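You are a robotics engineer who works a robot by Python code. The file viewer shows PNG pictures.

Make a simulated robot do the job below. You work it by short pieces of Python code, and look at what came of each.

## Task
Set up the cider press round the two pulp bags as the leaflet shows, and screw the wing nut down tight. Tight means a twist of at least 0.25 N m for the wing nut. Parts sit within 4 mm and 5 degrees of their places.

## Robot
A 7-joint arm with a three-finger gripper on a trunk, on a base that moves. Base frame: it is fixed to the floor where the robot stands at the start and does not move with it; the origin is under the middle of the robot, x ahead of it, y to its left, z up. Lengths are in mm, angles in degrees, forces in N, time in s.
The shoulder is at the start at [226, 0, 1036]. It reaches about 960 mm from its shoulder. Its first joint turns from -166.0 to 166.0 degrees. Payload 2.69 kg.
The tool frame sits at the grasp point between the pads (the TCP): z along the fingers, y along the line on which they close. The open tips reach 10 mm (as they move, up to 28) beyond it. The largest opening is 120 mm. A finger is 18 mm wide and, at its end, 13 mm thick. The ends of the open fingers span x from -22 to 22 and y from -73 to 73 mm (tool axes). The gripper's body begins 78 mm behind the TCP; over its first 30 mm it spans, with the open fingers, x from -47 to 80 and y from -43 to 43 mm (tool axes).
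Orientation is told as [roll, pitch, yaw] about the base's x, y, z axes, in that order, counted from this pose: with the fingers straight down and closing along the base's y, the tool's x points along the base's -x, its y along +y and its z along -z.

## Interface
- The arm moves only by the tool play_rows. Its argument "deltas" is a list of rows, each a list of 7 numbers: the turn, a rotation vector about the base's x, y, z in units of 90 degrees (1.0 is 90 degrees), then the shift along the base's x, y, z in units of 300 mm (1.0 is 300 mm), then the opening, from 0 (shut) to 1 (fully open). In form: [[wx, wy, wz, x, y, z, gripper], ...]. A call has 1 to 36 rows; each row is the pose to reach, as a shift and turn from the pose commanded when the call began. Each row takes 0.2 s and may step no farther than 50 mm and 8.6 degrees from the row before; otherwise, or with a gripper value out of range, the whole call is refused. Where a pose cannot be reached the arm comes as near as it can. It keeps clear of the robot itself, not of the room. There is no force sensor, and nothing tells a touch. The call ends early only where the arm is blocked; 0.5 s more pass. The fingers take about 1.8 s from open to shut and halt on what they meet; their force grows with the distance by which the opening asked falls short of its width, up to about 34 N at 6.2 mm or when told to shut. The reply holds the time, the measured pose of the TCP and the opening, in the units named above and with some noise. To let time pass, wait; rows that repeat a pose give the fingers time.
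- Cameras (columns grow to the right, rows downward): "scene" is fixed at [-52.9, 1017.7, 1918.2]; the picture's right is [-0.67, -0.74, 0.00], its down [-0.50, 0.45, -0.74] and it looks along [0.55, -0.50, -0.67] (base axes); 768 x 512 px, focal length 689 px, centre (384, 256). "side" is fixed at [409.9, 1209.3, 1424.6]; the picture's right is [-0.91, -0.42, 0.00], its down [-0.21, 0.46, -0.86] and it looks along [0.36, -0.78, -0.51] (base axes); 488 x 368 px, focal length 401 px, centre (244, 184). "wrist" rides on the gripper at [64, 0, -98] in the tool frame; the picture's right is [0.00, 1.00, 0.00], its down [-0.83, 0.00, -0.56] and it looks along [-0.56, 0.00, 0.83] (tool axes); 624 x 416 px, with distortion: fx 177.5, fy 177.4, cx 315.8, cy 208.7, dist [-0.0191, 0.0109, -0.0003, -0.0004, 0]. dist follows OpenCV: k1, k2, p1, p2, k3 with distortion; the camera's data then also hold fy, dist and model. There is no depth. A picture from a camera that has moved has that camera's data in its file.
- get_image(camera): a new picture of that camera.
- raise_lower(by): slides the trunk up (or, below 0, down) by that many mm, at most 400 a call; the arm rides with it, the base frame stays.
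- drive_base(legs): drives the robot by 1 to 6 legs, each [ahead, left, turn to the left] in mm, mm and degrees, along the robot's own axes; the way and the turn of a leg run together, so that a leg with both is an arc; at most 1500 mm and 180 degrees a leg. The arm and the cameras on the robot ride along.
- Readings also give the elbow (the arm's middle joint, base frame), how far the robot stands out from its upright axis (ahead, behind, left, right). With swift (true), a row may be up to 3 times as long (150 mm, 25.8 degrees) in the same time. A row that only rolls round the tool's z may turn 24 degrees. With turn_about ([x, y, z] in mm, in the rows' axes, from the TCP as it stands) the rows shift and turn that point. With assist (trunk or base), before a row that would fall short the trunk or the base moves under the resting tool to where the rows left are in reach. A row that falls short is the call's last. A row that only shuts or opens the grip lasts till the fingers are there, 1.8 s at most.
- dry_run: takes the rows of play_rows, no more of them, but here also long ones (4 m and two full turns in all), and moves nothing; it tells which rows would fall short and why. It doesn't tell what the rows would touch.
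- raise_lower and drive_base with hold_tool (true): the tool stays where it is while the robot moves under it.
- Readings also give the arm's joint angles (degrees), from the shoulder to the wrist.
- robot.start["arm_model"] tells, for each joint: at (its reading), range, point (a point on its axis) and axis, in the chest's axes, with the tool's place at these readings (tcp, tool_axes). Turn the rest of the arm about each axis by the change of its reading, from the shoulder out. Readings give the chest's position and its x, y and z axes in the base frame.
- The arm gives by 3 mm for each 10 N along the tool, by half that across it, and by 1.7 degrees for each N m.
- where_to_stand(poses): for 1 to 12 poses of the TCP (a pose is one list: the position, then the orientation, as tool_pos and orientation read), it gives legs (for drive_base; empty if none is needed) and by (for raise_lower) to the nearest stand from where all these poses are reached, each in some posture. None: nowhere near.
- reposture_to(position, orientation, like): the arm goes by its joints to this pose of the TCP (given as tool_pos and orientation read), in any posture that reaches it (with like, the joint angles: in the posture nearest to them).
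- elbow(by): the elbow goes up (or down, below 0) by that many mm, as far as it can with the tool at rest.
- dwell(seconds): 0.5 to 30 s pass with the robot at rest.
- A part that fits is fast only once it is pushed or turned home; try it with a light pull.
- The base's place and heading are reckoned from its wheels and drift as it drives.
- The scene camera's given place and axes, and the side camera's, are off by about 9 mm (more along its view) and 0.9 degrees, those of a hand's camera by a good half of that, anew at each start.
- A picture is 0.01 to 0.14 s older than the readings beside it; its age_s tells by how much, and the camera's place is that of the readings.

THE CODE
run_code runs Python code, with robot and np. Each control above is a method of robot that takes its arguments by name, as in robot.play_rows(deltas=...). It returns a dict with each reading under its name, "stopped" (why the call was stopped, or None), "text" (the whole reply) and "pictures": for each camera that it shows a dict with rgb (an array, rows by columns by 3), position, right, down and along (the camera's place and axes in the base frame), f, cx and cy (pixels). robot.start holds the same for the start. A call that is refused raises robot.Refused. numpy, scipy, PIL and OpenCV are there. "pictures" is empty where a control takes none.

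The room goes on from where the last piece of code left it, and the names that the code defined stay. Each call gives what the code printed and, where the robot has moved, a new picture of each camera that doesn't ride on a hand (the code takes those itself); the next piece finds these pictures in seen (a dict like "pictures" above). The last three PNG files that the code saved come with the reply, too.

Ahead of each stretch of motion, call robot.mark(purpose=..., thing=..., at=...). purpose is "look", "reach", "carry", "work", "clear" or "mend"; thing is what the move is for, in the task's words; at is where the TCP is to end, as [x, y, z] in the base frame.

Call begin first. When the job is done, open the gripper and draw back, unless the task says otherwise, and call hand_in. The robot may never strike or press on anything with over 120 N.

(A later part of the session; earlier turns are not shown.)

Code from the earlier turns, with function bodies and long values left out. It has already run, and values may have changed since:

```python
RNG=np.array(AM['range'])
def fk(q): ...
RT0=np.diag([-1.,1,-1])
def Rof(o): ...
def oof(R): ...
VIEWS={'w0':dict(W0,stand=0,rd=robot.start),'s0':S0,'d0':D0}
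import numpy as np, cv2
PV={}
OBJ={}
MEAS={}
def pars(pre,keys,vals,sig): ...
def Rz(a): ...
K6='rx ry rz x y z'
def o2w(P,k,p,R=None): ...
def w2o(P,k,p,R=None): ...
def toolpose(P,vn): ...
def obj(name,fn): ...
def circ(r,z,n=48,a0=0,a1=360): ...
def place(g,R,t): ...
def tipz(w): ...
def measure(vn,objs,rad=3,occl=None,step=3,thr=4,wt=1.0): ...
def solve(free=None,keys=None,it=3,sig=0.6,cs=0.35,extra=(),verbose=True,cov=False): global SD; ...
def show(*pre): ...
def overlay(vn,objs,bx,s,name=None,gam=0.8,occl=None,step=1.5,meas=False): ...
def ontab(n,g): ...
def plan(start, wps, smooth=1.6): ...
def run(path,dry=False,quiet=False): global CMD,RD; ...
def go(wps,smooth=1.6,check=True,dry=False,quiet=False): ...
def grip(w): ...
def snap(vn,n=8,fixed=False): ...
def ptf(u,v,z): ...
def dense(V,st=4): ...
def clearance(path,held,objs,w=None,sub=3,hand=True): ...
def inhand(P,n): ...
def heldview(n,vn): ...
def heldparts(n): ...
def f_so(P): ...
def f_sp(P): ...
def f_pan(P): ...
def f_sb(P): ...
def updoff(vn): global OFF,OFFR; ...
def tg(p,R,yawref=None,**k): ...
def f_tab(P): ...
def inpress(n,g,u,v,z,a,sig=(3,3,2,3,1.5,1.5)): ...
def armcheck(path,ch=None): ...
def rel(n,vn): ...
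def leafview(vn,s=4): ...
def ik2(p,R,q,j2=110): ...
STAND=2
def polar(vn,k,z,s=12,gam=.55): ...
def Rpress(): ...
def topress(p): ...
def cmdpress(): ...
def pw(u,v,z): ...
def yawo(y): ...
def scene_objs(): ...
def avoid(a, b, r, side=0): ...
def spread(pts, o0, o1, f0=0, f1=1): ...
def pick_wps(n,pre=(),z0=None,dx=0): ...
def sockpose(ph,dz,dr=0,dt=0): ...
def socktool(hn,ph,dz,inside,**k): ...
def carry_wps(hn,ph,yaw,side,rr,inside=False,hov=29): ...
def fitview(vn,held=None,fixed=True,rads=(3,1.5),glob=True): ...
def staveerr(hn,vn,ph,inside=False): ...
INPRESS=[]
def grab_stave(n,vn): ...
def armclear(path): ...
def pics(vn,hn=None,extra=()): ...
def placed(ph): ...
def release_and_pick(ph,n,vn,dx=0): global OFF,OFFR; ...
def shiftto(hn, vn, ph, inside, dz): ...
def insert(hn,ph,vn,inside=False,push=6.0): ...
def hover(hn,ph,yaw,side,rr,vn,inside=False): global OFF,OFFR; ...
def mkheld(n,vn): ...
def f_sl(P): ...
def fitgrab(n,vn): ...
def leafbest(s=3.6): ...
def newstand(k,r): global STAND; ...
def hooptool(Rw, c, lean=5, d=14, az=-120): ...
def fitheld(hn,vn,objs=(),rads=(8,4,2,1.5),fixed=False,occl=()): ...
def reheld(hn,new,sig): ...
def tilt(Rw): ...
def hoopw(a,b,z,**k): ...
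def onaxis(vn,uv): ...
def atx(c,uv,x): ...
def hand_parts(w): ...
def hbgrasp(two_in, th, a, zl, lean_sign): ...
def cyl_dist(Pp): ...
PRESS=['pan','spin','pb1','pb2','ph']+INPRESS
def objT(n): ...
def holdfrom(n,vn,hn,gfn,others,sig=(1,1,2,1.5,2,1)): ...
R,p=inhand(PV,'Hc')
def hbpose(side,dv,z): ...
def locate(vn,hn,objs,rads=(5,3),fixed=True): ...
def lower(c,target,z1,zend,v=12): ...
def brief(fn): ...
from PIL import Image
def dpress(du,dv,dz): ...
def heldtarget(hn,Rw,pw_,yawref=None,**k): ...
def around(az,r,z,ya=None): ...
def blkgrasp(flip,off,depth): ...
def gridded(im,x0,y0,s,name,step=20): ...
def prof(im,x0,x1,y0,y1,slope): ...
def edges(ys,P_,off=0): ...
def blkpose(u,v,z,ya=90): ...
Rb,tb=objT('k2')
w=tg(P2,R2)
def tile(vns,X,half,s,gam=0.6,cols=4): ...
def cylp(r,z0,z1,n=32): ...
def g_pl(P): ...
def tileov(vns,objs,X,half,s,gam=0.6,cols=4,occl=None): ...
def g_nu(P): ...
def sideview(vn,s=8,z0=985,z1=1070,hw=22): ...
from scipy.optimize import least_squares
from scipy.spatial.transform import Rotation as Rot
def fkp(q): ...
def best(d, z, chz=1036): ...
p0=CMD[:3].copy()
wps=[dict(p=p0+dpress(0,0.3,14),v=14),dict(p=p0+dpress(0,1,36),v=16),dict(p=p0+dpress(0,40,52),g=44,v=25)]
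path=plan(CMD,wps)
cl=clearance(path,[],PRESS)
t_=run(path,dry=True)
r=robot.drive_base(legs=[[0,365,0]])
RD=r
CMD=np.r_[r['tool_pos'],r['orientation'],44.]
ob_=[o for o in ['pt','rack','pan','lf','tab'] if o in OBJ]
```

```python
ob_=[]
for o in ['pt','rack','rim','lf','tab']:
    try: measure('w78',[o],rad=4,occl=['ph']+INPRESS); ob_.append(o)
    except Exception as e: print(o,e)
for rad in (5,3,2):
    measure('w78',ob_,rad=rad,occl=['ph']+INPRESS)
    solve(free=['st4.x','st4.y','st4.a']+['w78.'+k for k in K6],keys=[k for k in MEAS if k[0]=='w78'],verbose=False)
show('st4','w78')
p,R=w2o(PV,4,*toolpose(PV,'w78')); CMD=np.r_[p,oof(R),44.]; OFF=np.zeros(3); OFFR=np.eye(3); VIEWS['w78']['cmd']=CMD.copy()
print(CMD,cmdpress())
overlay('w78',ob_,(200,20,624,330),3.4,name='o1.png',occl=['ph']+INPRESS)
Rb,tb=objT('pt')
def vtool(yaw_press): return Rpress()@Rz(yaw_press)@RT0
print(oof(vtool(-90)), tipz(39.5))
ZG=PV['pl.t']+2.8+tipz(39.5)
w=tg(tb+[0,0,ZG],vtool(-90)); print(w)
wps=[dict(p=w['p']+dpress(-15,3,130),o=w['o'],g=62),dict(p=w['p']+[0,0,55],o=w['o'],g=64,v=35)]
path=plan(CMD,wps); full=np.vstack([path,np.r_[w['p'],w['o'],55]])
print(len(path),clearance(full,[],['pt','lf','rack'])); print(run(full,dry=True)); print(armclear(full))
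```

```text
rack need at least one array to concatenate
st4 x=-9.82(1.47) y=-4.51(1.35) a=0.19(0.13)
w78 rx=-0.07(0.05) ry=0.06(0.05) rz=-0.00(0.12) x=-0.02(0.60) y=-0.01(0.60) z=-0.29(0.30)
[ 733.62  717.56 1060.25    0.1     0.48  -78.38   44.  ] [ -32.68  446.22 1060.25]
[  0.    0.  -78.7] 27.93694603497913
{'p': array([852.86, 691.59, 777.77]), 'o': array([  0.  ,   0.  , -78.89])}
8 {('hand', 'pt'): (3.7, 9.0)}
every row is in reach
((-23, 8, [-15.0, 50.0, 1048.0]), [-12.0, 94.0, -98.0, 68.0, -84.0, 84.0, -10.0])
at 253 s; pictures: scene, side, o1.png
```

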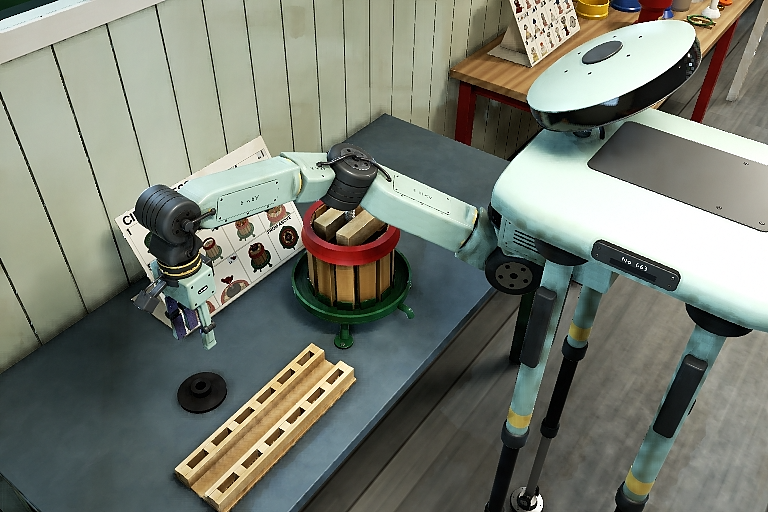

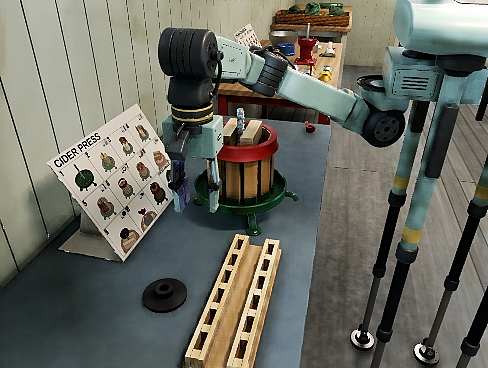

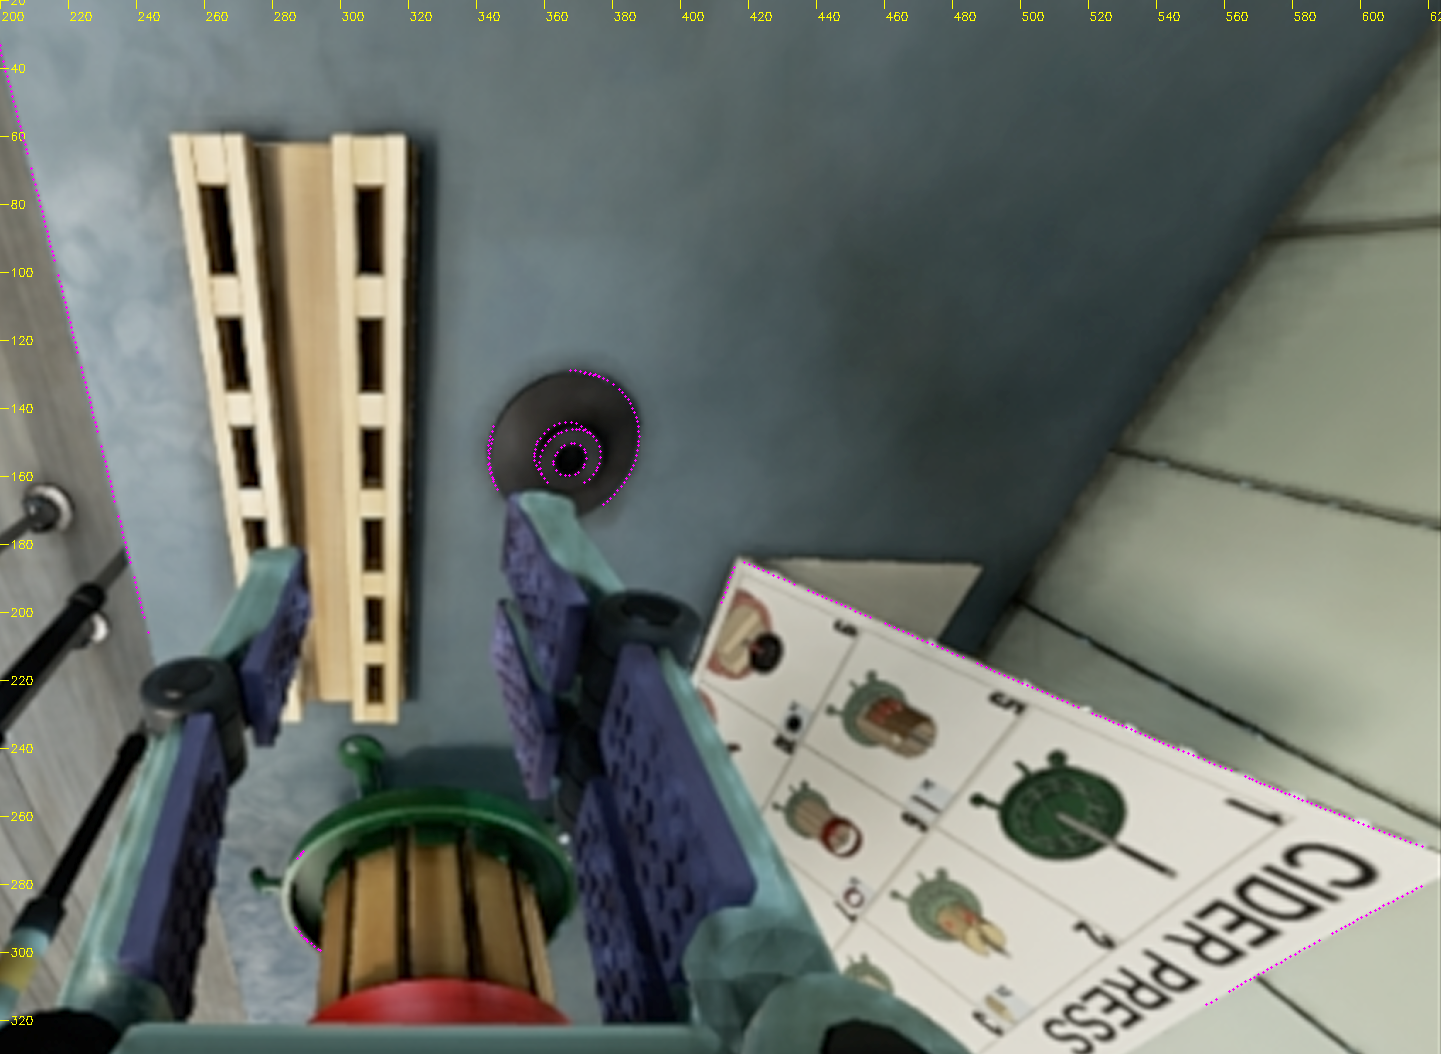

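```python
def chest(r=None):
    r=r or RD
    return np.array(r['chest axes']).T,np.array(r['chest position'])
def ikq(p,o,q0,j2=None,r=None):
    Rc,pc=chest(r); pt_=Rc.T@(np.array(p)-pc); Rt=Rc.T@Rof(o)
    def f(q):
        a,R=fkp(q)
        return np.r_[a-pt_,200*Rot.from_matrix(R@Rt.T).as_rotvec(),(0.5*(q[1]-j2) if j2 is not None else 0),0.002*(q-q0)]
    s=least_squares(f,np.clip(q0,RNG[:,0]+.1,RNG[:,1]-.1),bounds=(RNG[:,0],RNG[:,1]))
    return s.x,np.linalg.norm(s.fun[:6])
def armpts(q,r=None):
    Rc,pc=chest(r); o_=fk(q); pts=o_[2]
    W=lambda x: topress(o2w(PV,STAND,Rc@x+pc)[0] if isinstance(o2w(PV,STAND,Rc@x+pc),tuple) else o2w(PV,STAND,Rc@x+pc))
    return [W(pts[i]) for i in (1,2,3,4,5)]+[W(fkp(q)[0])]
def armgap(q,r=None):
    P_=armpts(q,r); best=1e9
    for a,b,rr in [(P_[0],P_[2],65),(P_[2],P_[4],60)]:
        X=a+np.linspace(0,1,25)[:,None]*(b-a); rad_=np.hypot(X[:,0],X[:,1])
        d1=np.hypot(np.maximum(rad_-10,0),np.maximum(X[:,2]-1054,0)); d2=np.hypot(np.maximum(rad_-101,0),np.maximum(X[:,2]-1000,0))
        best=min(best,np.minimum(d1,d2).min()-rr)
    return best
q0=np.array(RD['joint angles']); print(np.round(armpts(q0)),armgap(q0))
ph_=w['p']+[0,0,55]
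for j2 in (100,105,110,115,118):
    q,e=ikq(ph_,w['o'],q0,j2); qs=[q0+(q-q0)*t for t in np.linspace(0,1,11)]
    q2,e2=ikq(w['p'],w['o'],q)
    print(j2,q.round(),round(e,2),np.round(armpts(q)[2]),[round(armgap(x)) for x in qs],'grasp',q2.round(),round(armgap(q2)))
q,e=ikq(ph_,w['o'],q0,114); print(np.round([armpts(q0+(q-q0)*t)[-1] for t in np.linspace(0,1,6)]))
```

```text
[[-358.  -62. 1031.]
 [-269.  -22. 1077.]
 [ -76.  101. 1186.]
 [ -40.  208. 1229.]
 [ -33.  444. 1296.]
 [ -32.  445. 1060.]] 88.61185306858255
100 [-13. 100. -99.  68. -77.  86. -10.] 0.0 [ -19.   50. 1088.] [89, 81, 73, 65, 57, 49, 38, 26, 14, 2, -10] grasp [ -13.   96. -102.   68.  -80.   81.  -10.] -20
105 [ -14.  105. -107.   68.  -70.   81.  -12.] 0.0 [ -26.   55. 1114.] [89, 83, 77, 71, 64, 58, 52, 42, 33, 23, 13] grasp [ -14.  101. -109.   68.  -72.   76.  -11.] -3
110 [ -16.  110. -115.   68.  -61.   76.  -14.] 0.0 [ -37.   63. 1140.] [89, 85, 81, 76, 72, 68, 64, 60, 54, 47, 40] grasp [ -16.  106. -118.   68.  -64.   71.  -13.] 21
115 [ -19.  115. -125.   68.  -52.   71.  -17.] 0.0 [ -51.   74. 1164.] [89, 86, 84, 82, 80, 78, 75, 73, 71, 69, 67] grasp [ -20.  111. -127.   68.  -54.   67.  -16.] 49
118 [ -21.  118. -132.   68.  -45.   68.  -20.] 0.0 [ -62.   84. 1179.] [89, 88, 87, 86, 85, 84, 83, 82, 81, 80, 79] grasp [ -22.  114. -134.   68.  -47.   64.  -19.] 62
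[[ -32.  445. 1060.]
 [ -14.  449. 1015.]
 [   7.  446.  969.]
 [  30.  437.  923.]
 [  54.  421.  877.]
 [  79.  398.  833.]]
at 253 s; pictures: none, as the robot has not moved
```

```python
ph_=w['p']+[0,0,68]
q,e=ikq(ph_,w['o'],q0,118); print(q.round(1),e)
robot.mark(purpose='reach',thing='black plate',at=[float(x) for x in w['p']])
r=robot.reposture_to(position=[float(x) for x in ph_],orientation=[float(x) for x in w['o']],like=[float(x) for x in q])
print(r['text']); RD=r; CMD=np.r_[ph_,w['o'],44.]
print(armgap(np.array(RD['joint angles'])))
snap('w79',fixed=True)
for rad in (6,3,2):
    measure('w79',['pt'],rad=rad,step=2,thr=2)
    solve(free=['pt.x','pt.y'],keys=[('w79','pt')],verbose=False)
show('pt'); print(updoff('w79'))
overlay('w79',['pt'],(200,60,440,260),5,name='o1.png',gam=0.55)
```

```text
[ -20.4  118.  -129.    67.9  -46.8   70.3  -19.5] 0.000151419040911261
clock: 254.5
tool_pos: [853.2, 690.7, 845.6]
orientation: [0.0, -0.1, -78.9]
width: 44.3
joint angles: [-19.5, 117.0, -126.5, 68.0, -49.1, 71.3, -18.4]
elbow: [780.9, 351.1, 1176.2]
trunk travel left (down, up): [-607.0, 6.0]
robot x, y, heading: [290.0, 111.9, 11.0]
stands out: [710.0, 306.0, 545.0, 306.0]
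chest position: [413.8, 137.2, 1031.1]
chest axes: [[0.9807, 0.1957, 0.0002], [-0.1957, 0.9807, 0.0], [-0.0002, 0.0, 1.0]]
75.6902897730015
pt x=841.24(0.12) y=688.01(0.10) a=0.00
(array([-0.69, -0.05,  0.6 ]), array([-0.07,  0.  ,  0.06]))
at 255 s; pictures: scene, side, o1.png
```

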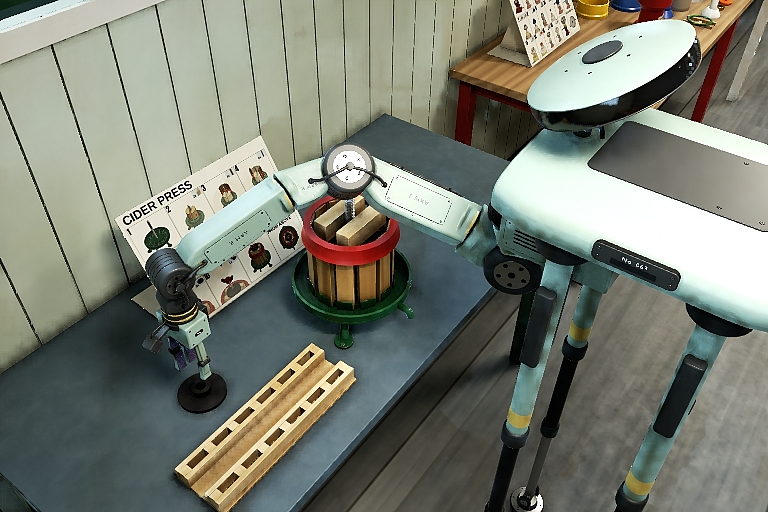

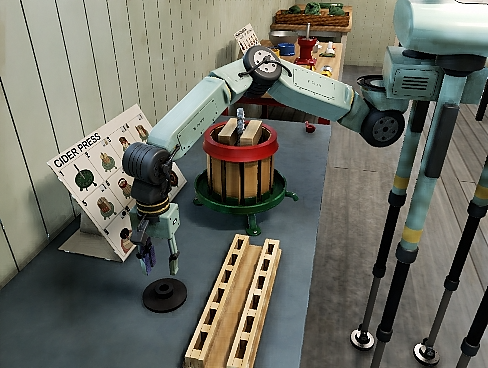

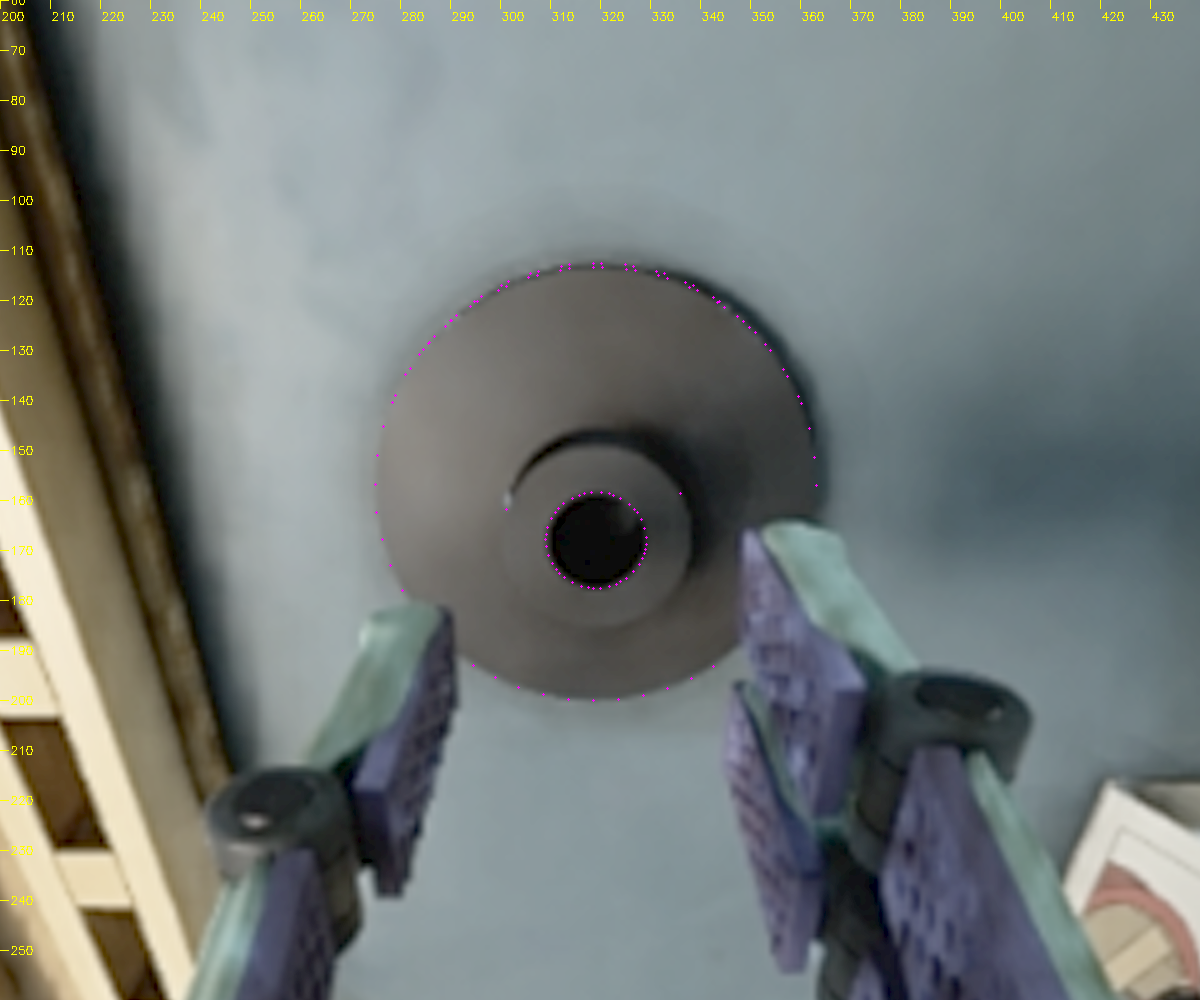

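```python
def g_pl(P):
    return dict(parts=[cylp(P['pl.R'],0,P['pl.t'],48),cylp(P['pl.rb'],P['pl.t'],P['pl.H'])],curves=[circ(P['pl.rh'],P['pl.H']+0.05,32),circ(P['pl.rb'],P['pl.H']+0.05,32)])
obj('pt',ontab('pt',g_pl))
Rb,tb=objT('pt'); w=tg(tb+[0,0,ZG],vtool(-90))
wps=[dict(p=w['p']+np.array([0,0,24]),o=w['o'],g=54,v=23),dict(p=w['p'],o=w['o'],g=52,v=12)]
path=plan(CMD,wps); print(len(path),path[:,2],clearance(path,[],['pt']))
run(path[:2]); g_=armgap(np.array(RD['joint angles'])); print('gap',g_); assert g_>45
run(path[2:]); print('gap',armgap(np.array(RD['joint angles'])))
grip(0)
snap('w80',fixed=True)
holdfrom('pt','w80','Hp',g_pl,[])
print(inhand(PV,'Hp'))
overlay('w80',['Hp@w80'],(200,90,440,290),5,name='o1.png',gam=0.55)
```

```text
6 [839.24 821.07 802.67 790.07 780.58 777.17] {('hand', 'pt'): (3.4, 6.0)}
t 255.4 cmd [853.3 691.1 821.1   0.    0.  -78.9  49.5] err [0.3 2.  0.8] [-0.13 -0.02  0.02] w 49.2 q [-17.9, 112.5, -122.2, 68.1, -55.4, 71.7, -16.0] ch 1030.7
gap 55.60900391095137
t 256.9 cmd [853.7 690.7 777.2   0.    0.1 -79.   52. ] err [0.5 0.7 0.5] [-0.18  0.08 -0.05] w 52.1 q [-17.3, 107.7, -121.0, 68.7, -60.4, 69.8, -14.1] ch 1029.3
gap 31.118270506885224
t 258.0 cmd [853.7 690.7 777.2   0.    0.1 -79.    0. ] err [-0.1  0.9  2.4] [-0.07  0.   -0.05] w 39.1 q [-17.3, 107.8, -121.0, 68.8, -60.4, 69.8, -14.0] ch 1029.3
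off (array([0.01, 0.42, 2.72]), array([-0.02,  0.02,  0.04])) part [ 80.31 396.92 739.91] [-0.16 -0.05] was [ 79.3  396.77 739.21]
Hp rx=-0.05(0.40) ry=-0.16(0.21) rz=0.04(1.76) x=0.26(0.14) y=0.98(0.22) z=-0.70(0.26)
(array([[-0.2 ,  0.98,  0.  ],
       [ 0.98,  0.2 , -0.  ],
       [-0.  ,  0.  , -1.  ]]), array([-0.22,  0.24, 39.98]))
at 258 s; pictures: scene, side, o1.png
```

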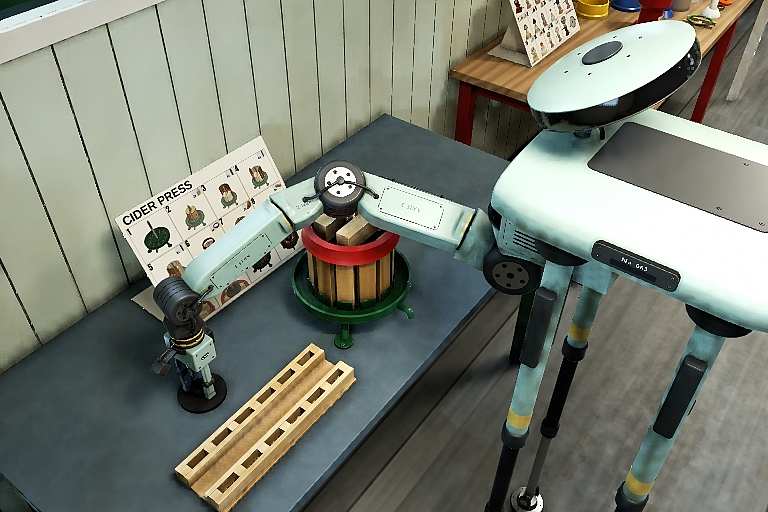

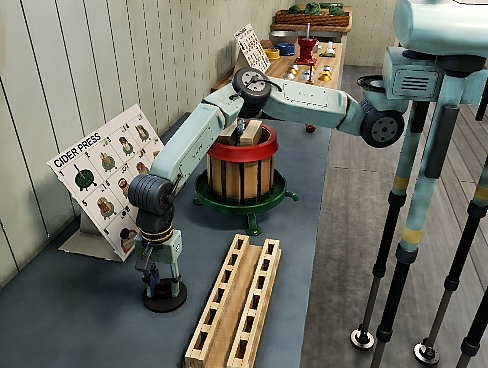

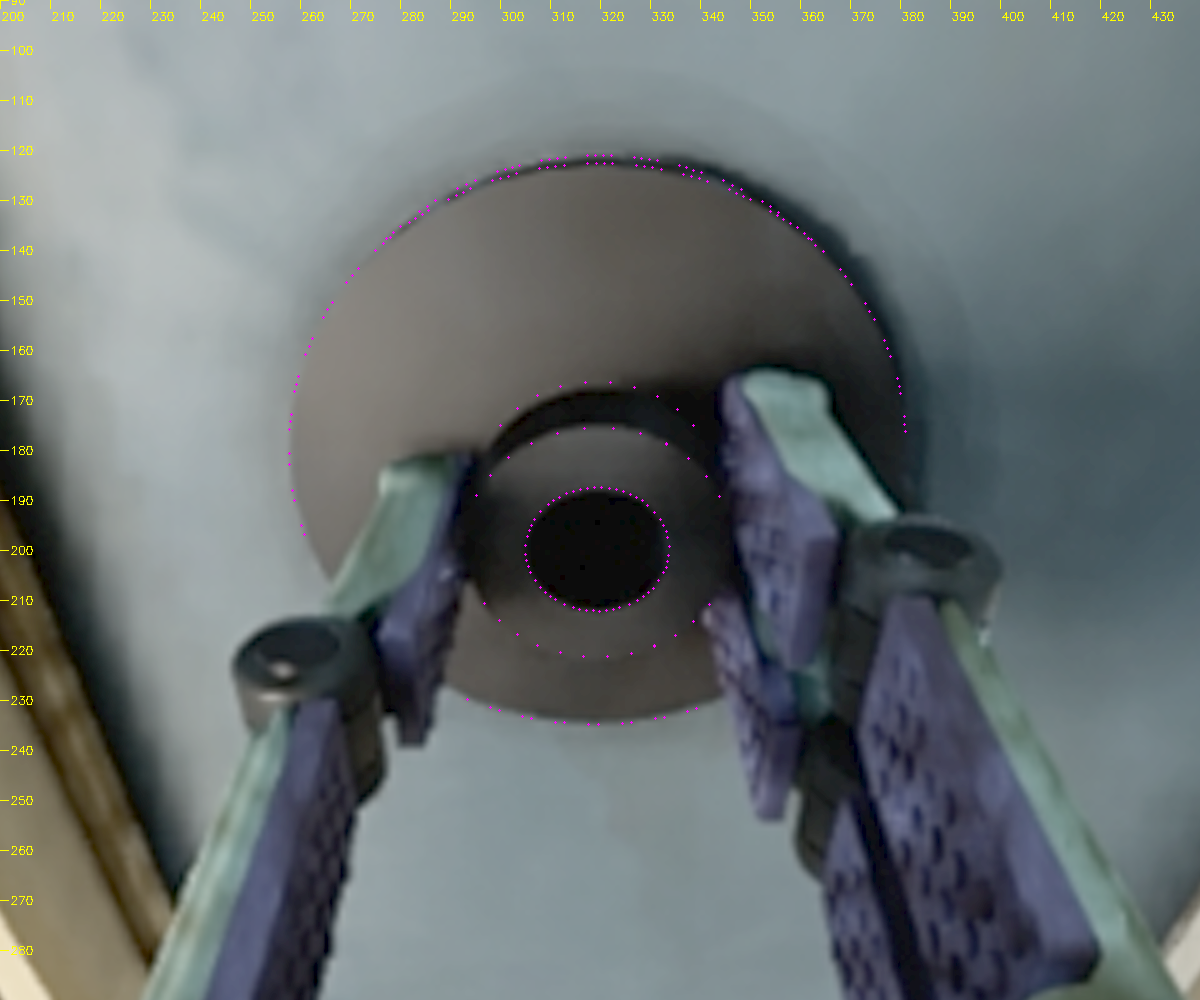

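```python
pars('tp','u v z r',[0,0,1053.7,7],[2,2,2,2])
obj('tip',lambda P: place(dict(curves=[circ(P['tp.r'],P['tp.z'],24)+np.array([P['tp.u'],P['tp.v'],0])]),Rpress(),np.array([P['pr.x'],P['pr.y'],0])))
vs_=['w77','w56','w55','w54','w70','w71','w75','w64','w48','w20','w44','w38']
for rad in (2.5,1.5,1.5):
    for vn in vs_:
        try: measure(vn,['tip'],rad=rad,step=1.5,thr=2)
        except Exception as e: pass
    solve(free=['tp.u','tp.v','tp.z','tp.r'],keys=[(vn,'tip') for vn in vs_ if (vn,'tip') in MEAS],verbose=False)
show('tp'); print([vn for vn in vs_ if (vn,'tip') in MEAS])
Image.fromarray(tileov(vs_,['tip'],ptf(0,0,1053),22,8,0.9,4)).save('o1.png')
def plpose(u,v,z):
    R_=vtool(-90)@inhand(PV,'Hp')[0]
    a=np.degrees(np.arctan2(R_[1,0],R_[0,0]))
    return Rz(a),ptf(u,v,z)
OFF=np.array([0,1.,0.5])
p0=CMD[:3].copy()
wps=[dict(p=p0+np.array([0,0,40]),v=25),dict(p=p0+dpress(-12,-10,170))]
for u,v,z in [(45,320,1010),(22,180,1068),(4,40,1076),(0,0,1068),(0,0,1062)]:
    q=heldtarget('Hp',*plpose(u,v,z),yawref=-80); wps.append(q)
wps[-1]['v']=7; wps[-2]['v']=22
path=plan(CMD,wps); print(len(path),wps[-1])
print(clearance(path,heldparts('Hp'),['spin','ph','r1','r2','lf'],w=39))
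print(run(path,dry=True)); 
q=np.array(RD['joint angles'])
for x in path:
    q,e=ikq(x[:3],x[3:6],q); q2,e2=ikq(x[:3],x[3:6],q,q[1]-7)
    print(q.round(),round(e,1),round(armgap(q)),round(armgap(q2)),np.round(armpts(q)[2]))
```

```text
tp u=0.17(0.07) v=0.12(0.05) z=1054.24(0.04) r=7.46(0.04)
['w77', 'w56', 'w55', 'w54', 'w48', 'w20', 'w44', 'w38']
18 {'p': array([ 851.46,  285.04, 1101.48]), 'o': array([ -0.04,   0.22, -78.93]), 'v': 7}
{('held', 'spin'): (8.3, 18.0), ('hand', 'spin'): (20.2, 18.0)}
every row is in reach
[ -17.  108. -121.   69.  -60.   70.  -14.] 0.0 33 -4 [ -35.   70. 1126.]
[ -17.  110. -120.   69.  -59.   72.  -15.] 0.0 40 3 [ -37.   67. 1138.]
[ -16.  113. -118.   69.  -57.   75.  -15.] 0.0 54 16 [ -42.   62. 1156.]
[ -15.  117. -116.   69.  -55.   78.  -15.] 0.0 71 34 [ -49.   55. 1178.]
[ -14.  120. -114.   69.  -53.   82.  -16.] 0.0 87 53 [ -57.   48. 1199.]
[ -11.  124. -110.   71.  -51.   85.  -16.] 0.0 100 70 [ -64.   29. 1221.]
[  -5.  124. -101.   74.  -55.   90.  -14.] 0.0 102 72 [ -60.    1. 1225.]
[  1. 124. -92.  77. -56.  95. -12.] 0.0 105 77 [ -58.  -28. 1229.]
[  8. 124. -85.  83. -56.  98. -11.] 0.0 110 87 [ -59.  -65. 1233.]
[ 15. 124. -79.  88. -56. 100. -11.] 0.0 117 94 [ -64. -104. 1236.]
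[ 22. 124. -74.  92. -55. 102. -12.] 0.0 127 104 [ -74. -141. 1239.]
[ 30. 123. -69.  96. -53. 104. -13.] 0.0 137 115 [ -87. -180. 1238.]
[ 38. 122. -65. 100. -53. 105. -15.] 0.0 147 125 [-102. -219. 1231.]
[ 45. 119. -61. 104. -53. 107. -17.] 0.0 157 136 [-119. -254. 1221.]
[ 50. 117. -58. 106. -53. 109. -19.] 0.0 164 146 [-133. -279. 1211.]
[ 53. 116. -57. 108. -53. 109. -20.] 0.0 168 154 [-142. -294. 1203.]
[ 54. 115. -57. 109. -54. 110. -21.] 0.0 170 156 [-146. -301. 1198.]
[ 54. 115. -57. 109. -54. 109. -21.] 0.0 170 155 [-146. -302. 1197.]
at 258 s; pictures: scene, side, o1.png
```

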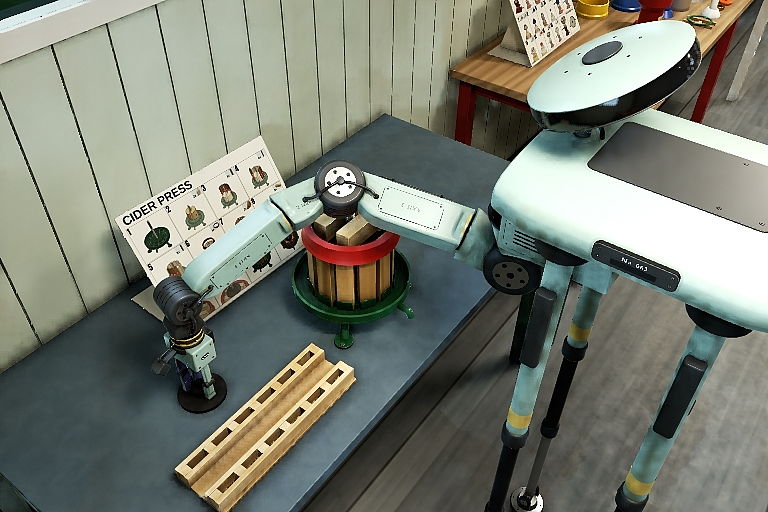

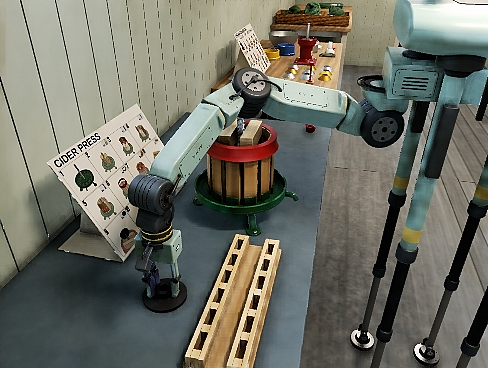

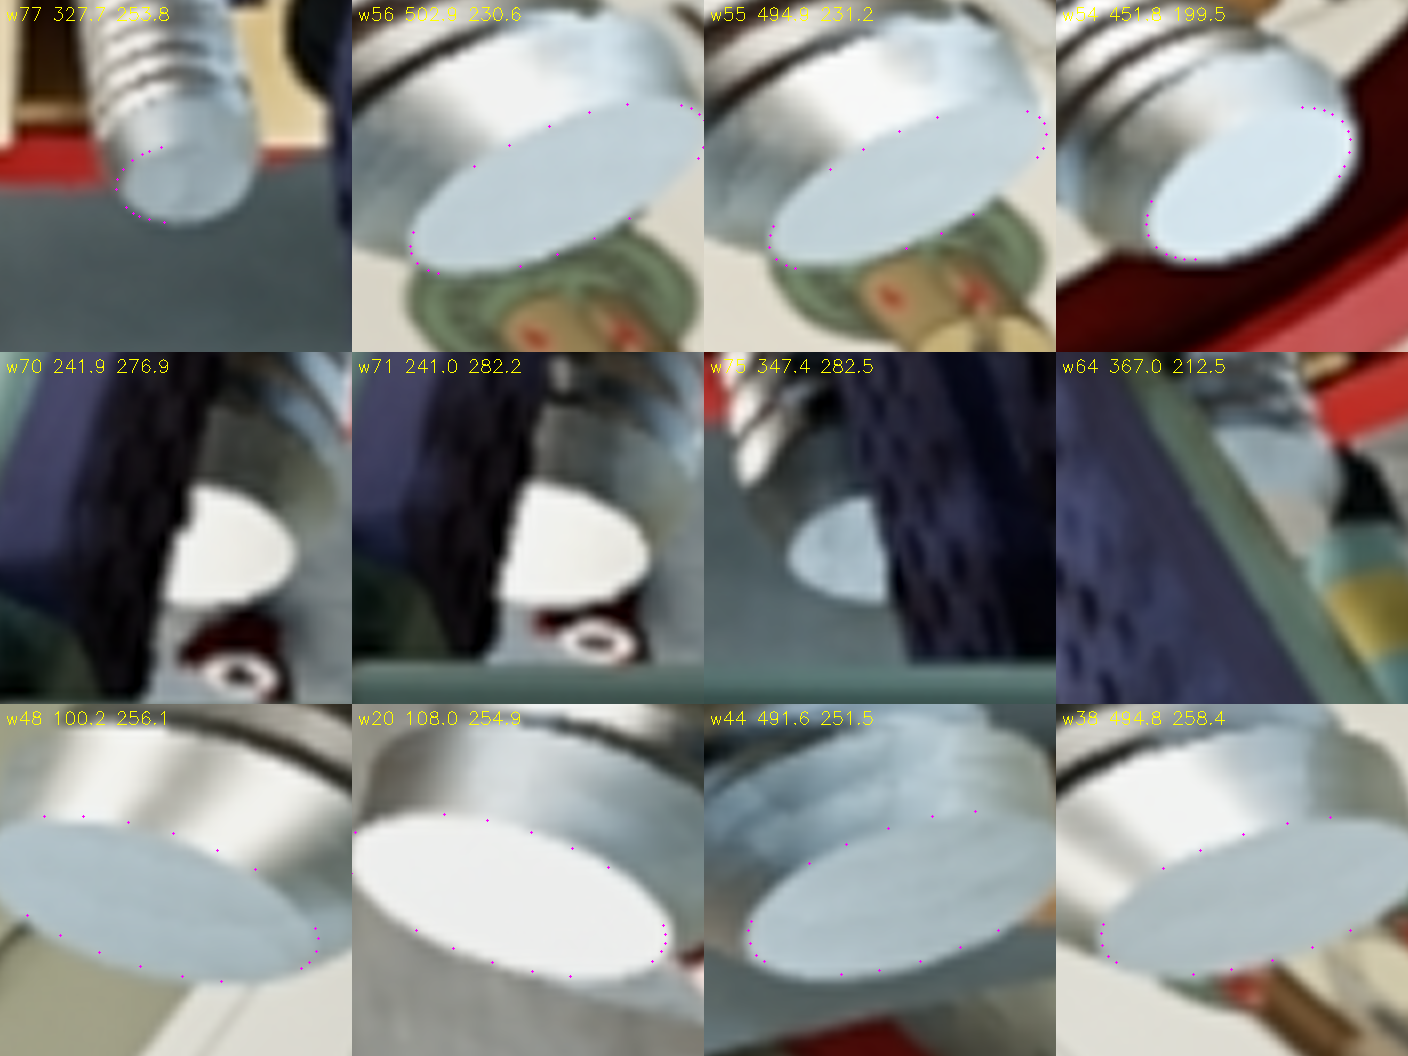

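```python
q=heldtarget('Hp',*plpose(0,0,1000),yawref=-80)
robot.mark(purpose='carry',thing='black plate',at=[float(x) for x in q['p']])
run(path)
snap('w81',fixed=True)
reheld('Hp','Hp1',(1,1,0.1,0.5,0.5,0.7))
for rad in (6,4):
    measure('w81',['ph','r1','r2'],rad=rad,occl=[heldview('Hp1','w81')] if isinstance(heldview('Hp1','w81'),str) else ['Hp1@w81'])
    solve(free=['w81.'+k for k in K6],keys=[k for k in MEAS if k[0]=='w81'],verbose=False)
locate('w81','Hp1',['ph','r1','r2'])
overlay('w81',['Hp1@w81','ph','r1','r2'],(180,60,460,290),5,name='o1.png',gam=0.65)
```

```text
t 262.0 cmd [ 851.5  285.  1101.5   -0.     0.2  -78.9    0. ] err [-0.5 -0.1 -0.2] [-0.21 -0.08 -0.07] w 39.1 q [52.7, 112.6, -55.7, 109.5, -54.9, 111.2, -19.0] ch 1030.6
part [  -1.18   -0.7  1061.29] tilt [-0.45 -0.24] yaw -11.46 off (array([-1.16,  0.26, -0.52]), array([-0.05,  0.01, -0.1 ]))
Hp1 rx=-0.24(0.29) ry=-0.41(0.22) rz=-0.00(0.10) x=0.12(0.13) y=-0.06(0.15) z=-0.31(0.20)
w81 rx=0.12(0.08) ry=0.12(0.08) rz=-0.12(0.09) x=0.10(0.21) y=0.14(0.19) z=-0.56(0.18)
at 262 s; pictures: scene, side, o1.png
```

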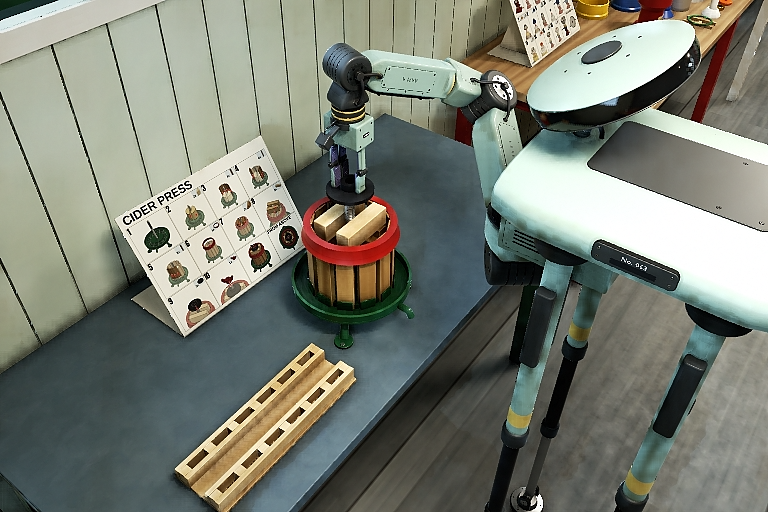

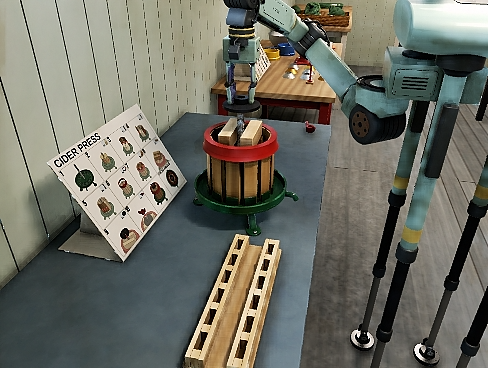

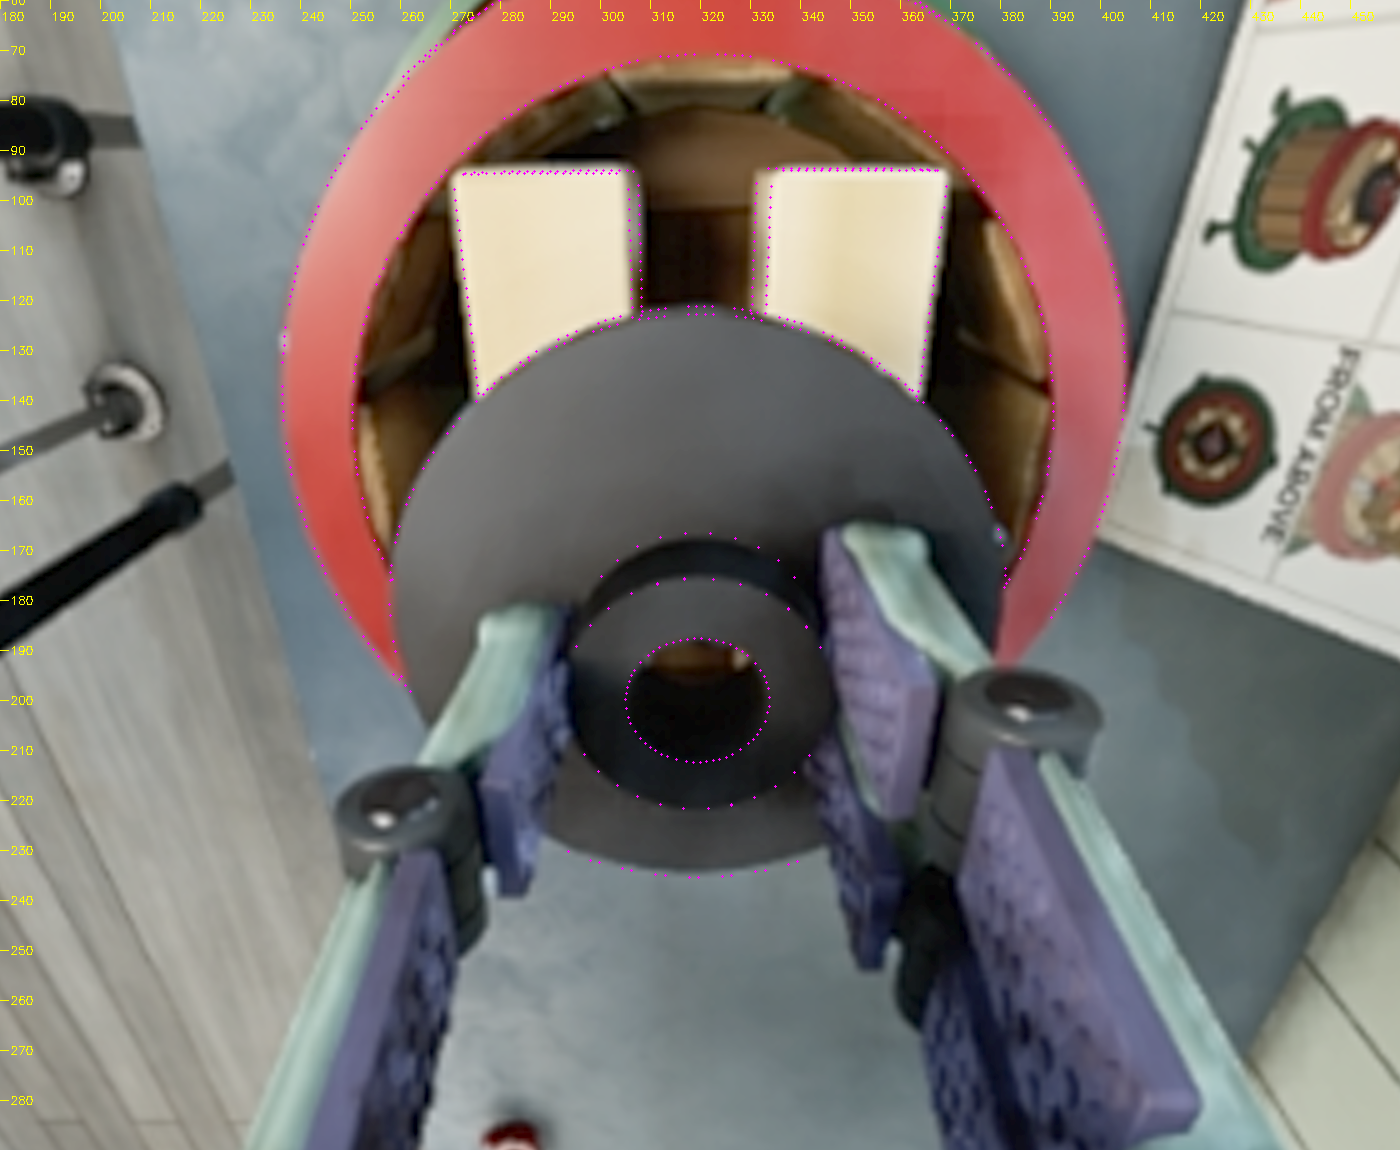

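```python
p0=CMD[:3].copy()
d=dpress(1.1,0.8,0)
path=plan(CMD,[dict(p=p0+d+np.array([0,0,-4]),n=1),dict(p=p0+d+np.array([0,0,-19]),v=5)],smooth=0.8)
run(path)
ez=RD['tool_pos'][2]-CMD[2]; assert ez<3.5,ez
path=plan(CMD,[dict(p=p0+d+np.array([0,0,-52]),v=11),dict(p=p0+d+np.array([0,0,1000.3-1061.29]),v=5)],smooth=1.0)
run(path)
snap('w82',fixed=True)
reheld('Hp1','Hp2',(1,1,0.1,0.5,0.5,0.7))
locate('w82','Hp2',['ph','r1','r2'])
overlay('w82',['Hp2@w82','ph','r1','r2','tip'],(180,60,460,290),5,name='o1.png',gam=0.65)
```

```text
t 263.2 cmd [ 852.4  286.  1082.5   -0.     0.2  -78.9    0. ] err [1.  1.2 0.2] [-0.31 -0.1  -0.07] w 39.0 q [52.7, 111.3, -57.3, 111.4, -56.4, 109.8, -18.7] ch 1030.6
t 264.7 cmd [ 852.4  286.  1040.5   -0.     0.2  -78.9    0. ] err [0.4 0.2 0.5] [-0.21 -0.08 -0.07] w 39.0 q [53.7, 108.0, -60.5, 116.5, -59.7, 106.4, -17.7] ch 1030.7
part [   0.93    0.52 1001.91] tilt [-0.83 -0.36] yaw -11.49 off (array([-0.33,  1.06,  0.95]), array([-0.07,  0.01, -0.12]))
Hp2 rx=-0.12(0.31) ry=-0.35(0.27) rz=0.00(0.10) x=0.06(0.16) y=-0.05(0.17) z=-0.14(0.23)
w82 rx=0.08(0.08) ry=0.13(0.08) rz=-0.15(0.07) x=-0.63(0.12) y=0.79(0.11) z=0.04(0.09)
at 265 s; pictures: scene, side, o1.png
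```

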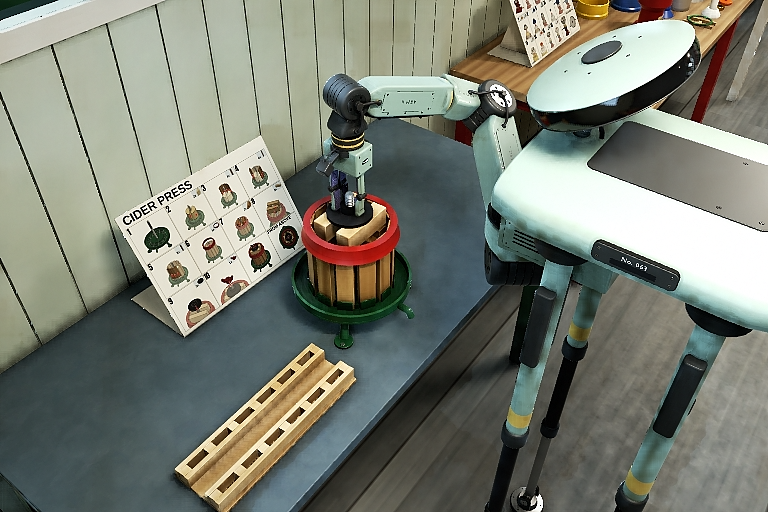

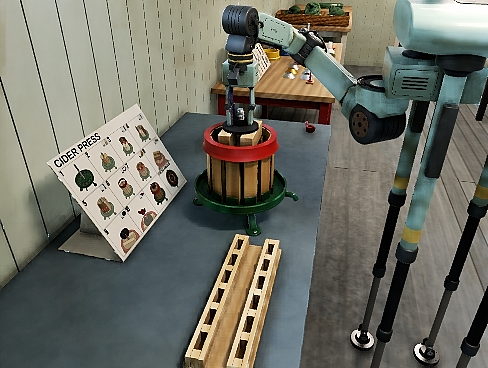

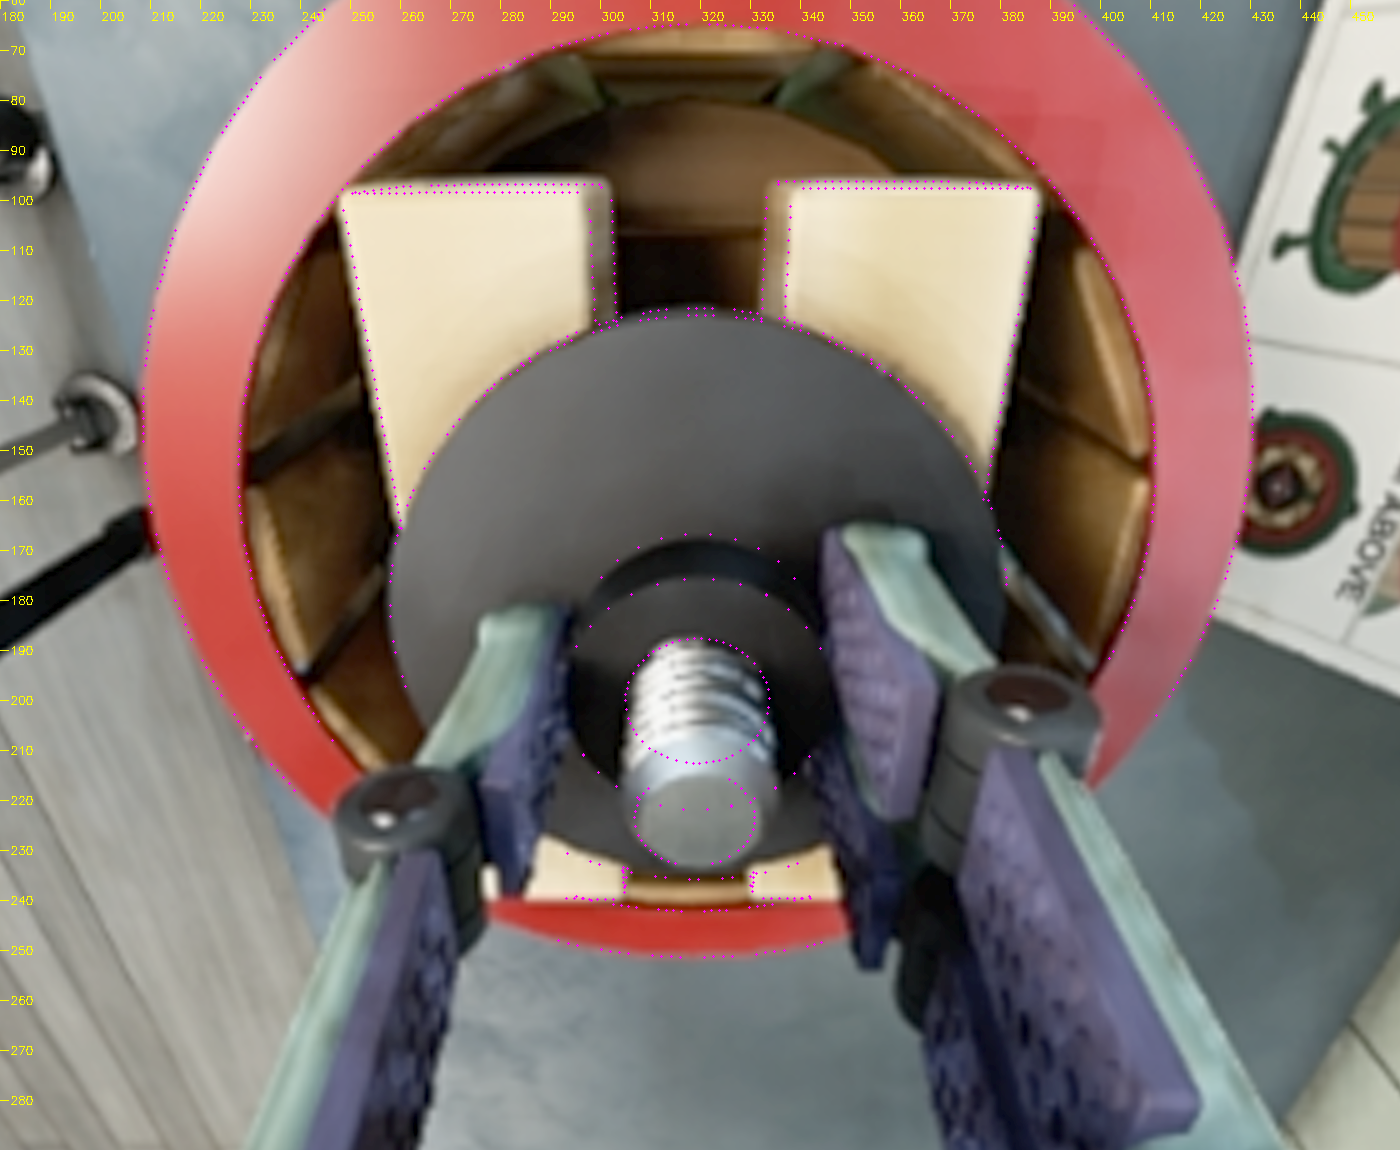

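```python
go([dict(p=CMD[:3]+dpress(-0.5,-0.2,-1.6),n=1)],smooth=0.5)
robot.mark(purpose='clear',thing='black plate',at=[float(x) for x in CMD[:3]+np.array([0,0,25])])
grip(47)
snap('w83',fixed=True)
reheld('Hp2','Hp3',(2,2,0.1,2,2,3))
locate('w83','Hp3',['ph','r1','r2','tip'])
Rh,ph_=inhand(PV,'Hp3'); tp,tR=toolpose(PV,'w83'); c=topress(tp+tR@ph_); print(c)
inpress('pp',g_pl,c[0],c[1],c[2]-PV['pr.zf'],0,(1,1,1,0.01,0.7,0.7))
PRESS.append('pp')
Rb,tb=objT('nt'); ZN=6+tipz(35.5)
OFFk=OFF.copy(); OFF=OFF*0
w=tg(tb+[0,0,ZN],Rb@RT0); OFF=OFFk; print(w,topress(tb))
p0=CMD[:3].copy(); o0=CMD[3:6].copy()
wps=[dict(p=p0+dpress(0,0,22),v=14,g=50),dict(p=p0+dpress(0,-45,30),v=25,g=52),dict(p=p0+dpress(-5,-150,22),o=o0+[0,0,5]),
     dict(p=p0+dpress(-60,-400,-50),o=o0+[0,0,20]),dict(p=w['p']+dpress(12,35,125),o=w['o'],g=58),dict(p=w['p']+[0,0,62],o=w['o'],g=58,v=35)]
path=plan(CMD,wps); full=np.vstack([path,np.r_[w['p'],w['o'],50]])
print(len(path)); print(clearance(full,[],PRESS+['nt'])); print(run(full,dry=True))
q=np.array(RD['joint angles'])
for x in full[::2]:
    q,e=ikq(x[:3],x[3:6],q); print(q.round(),round(e,1),round(armgap(q)),np.round(armpts(q)[2]))
```

```text
t 265.2 cmd [ 851.9  285.7 1038.9   -0.     0.2  -78.9    0. ] err [0.6 0.2 2.1] [-0.21 -0.08 -0.07] w 39.0 q [53.8, 107.9, -60.4, 116.6, -59.7, 106.4, -17.7] ch 1030.7
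t 265.8 cmd [ 851.9  285.7 1038.9   -0.     0.2  -78.9   47. ] err [-2.2 -0.3  1.3] [-0.07 -0.26 -0.17] w 46.3 q [53.9, 107.8, -60.4, 116.9, -59.7, 106.2, -17.4] ch 1030.8
part [   0.44    0.41 1001.26] tilt [-0.23 -0.2 ] yaw -11.57 off (array([-2.01,  0.84,  1.81]), array([ 0.03, -0.24, -0.21]))
Hp3 rx=0.42(0.31) ry=0.54(0.22) rz=-0.00(0.10) x=-0.42(0.14) y=1.81(0.16) z=-0.09(0.21)
w83 rx=0.09(0.06) ry=-0.01(0.06) rz=-0.18(0.07) x=0.37(0.10) y=0.90(0.09) z=-0.18(0.08)
[   0.44    0.41 1001.26]
{'p': array([ 830.38, -384.61,  773.2 ]), 'o': array([ -0.19,   0.15, -45.23])} [-150.12 -653.94  739.21]
21
{('hand', 'spin'): (11.9, 0.7), ('hand', 'r2'): (12.8, 0.0), ('hand', 'pp'): (1.9, 0.7), ('hand', 'r1'): (12.5, 0.0), ('hand', 'nt'): (6.3, 22.0)}
every row is in reach
[ 54. 108. -60. 116. -59. 107. -18.] 0.0 149 [-133. -315. 1158.]
[ 55. 109. -58. 114. -58. 109. -20.] 0.0 167 [-142. -320. 1163.]
[ 63. 105. -55. 115. -60. 113. -28.] 0.0 180 [-175. -353. 1141.]
[ 75. 102. -55. 115. -62. 115. -46.] 0.0 195 [-239. -390. 1124.]
[ 87.  98. -58. 114. -67. 115. -65.] 0.0 199 [-306. -412. 1102.]
[ 95.  95. -61. 111. -73. 115. -85.] 0.0 199 [-358. -419. 1082.]
[ 101.   92.  -64.  104.  -81.  115. -105.] 0.0 199 [-392. -420. 1060.]
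[ 105.   90.  -67.   96.  -87.  113. -124.] 0.0 199 [-418. -417. 1044.]
[ 106.   89.  -71.   85.  -93.  109. -143.] 0.0 199 [-425. -416. 1036.]
[ 105.   87.  -74.   74.  -97.  104. -156.] 0.0 199 [-419. -417. 1022.]
[ 105.   85.  -76.   70. -100.  101. -160.] 0.0 199 [-415. -417. 1008.]
at 266 s; pictures: scene, side
```

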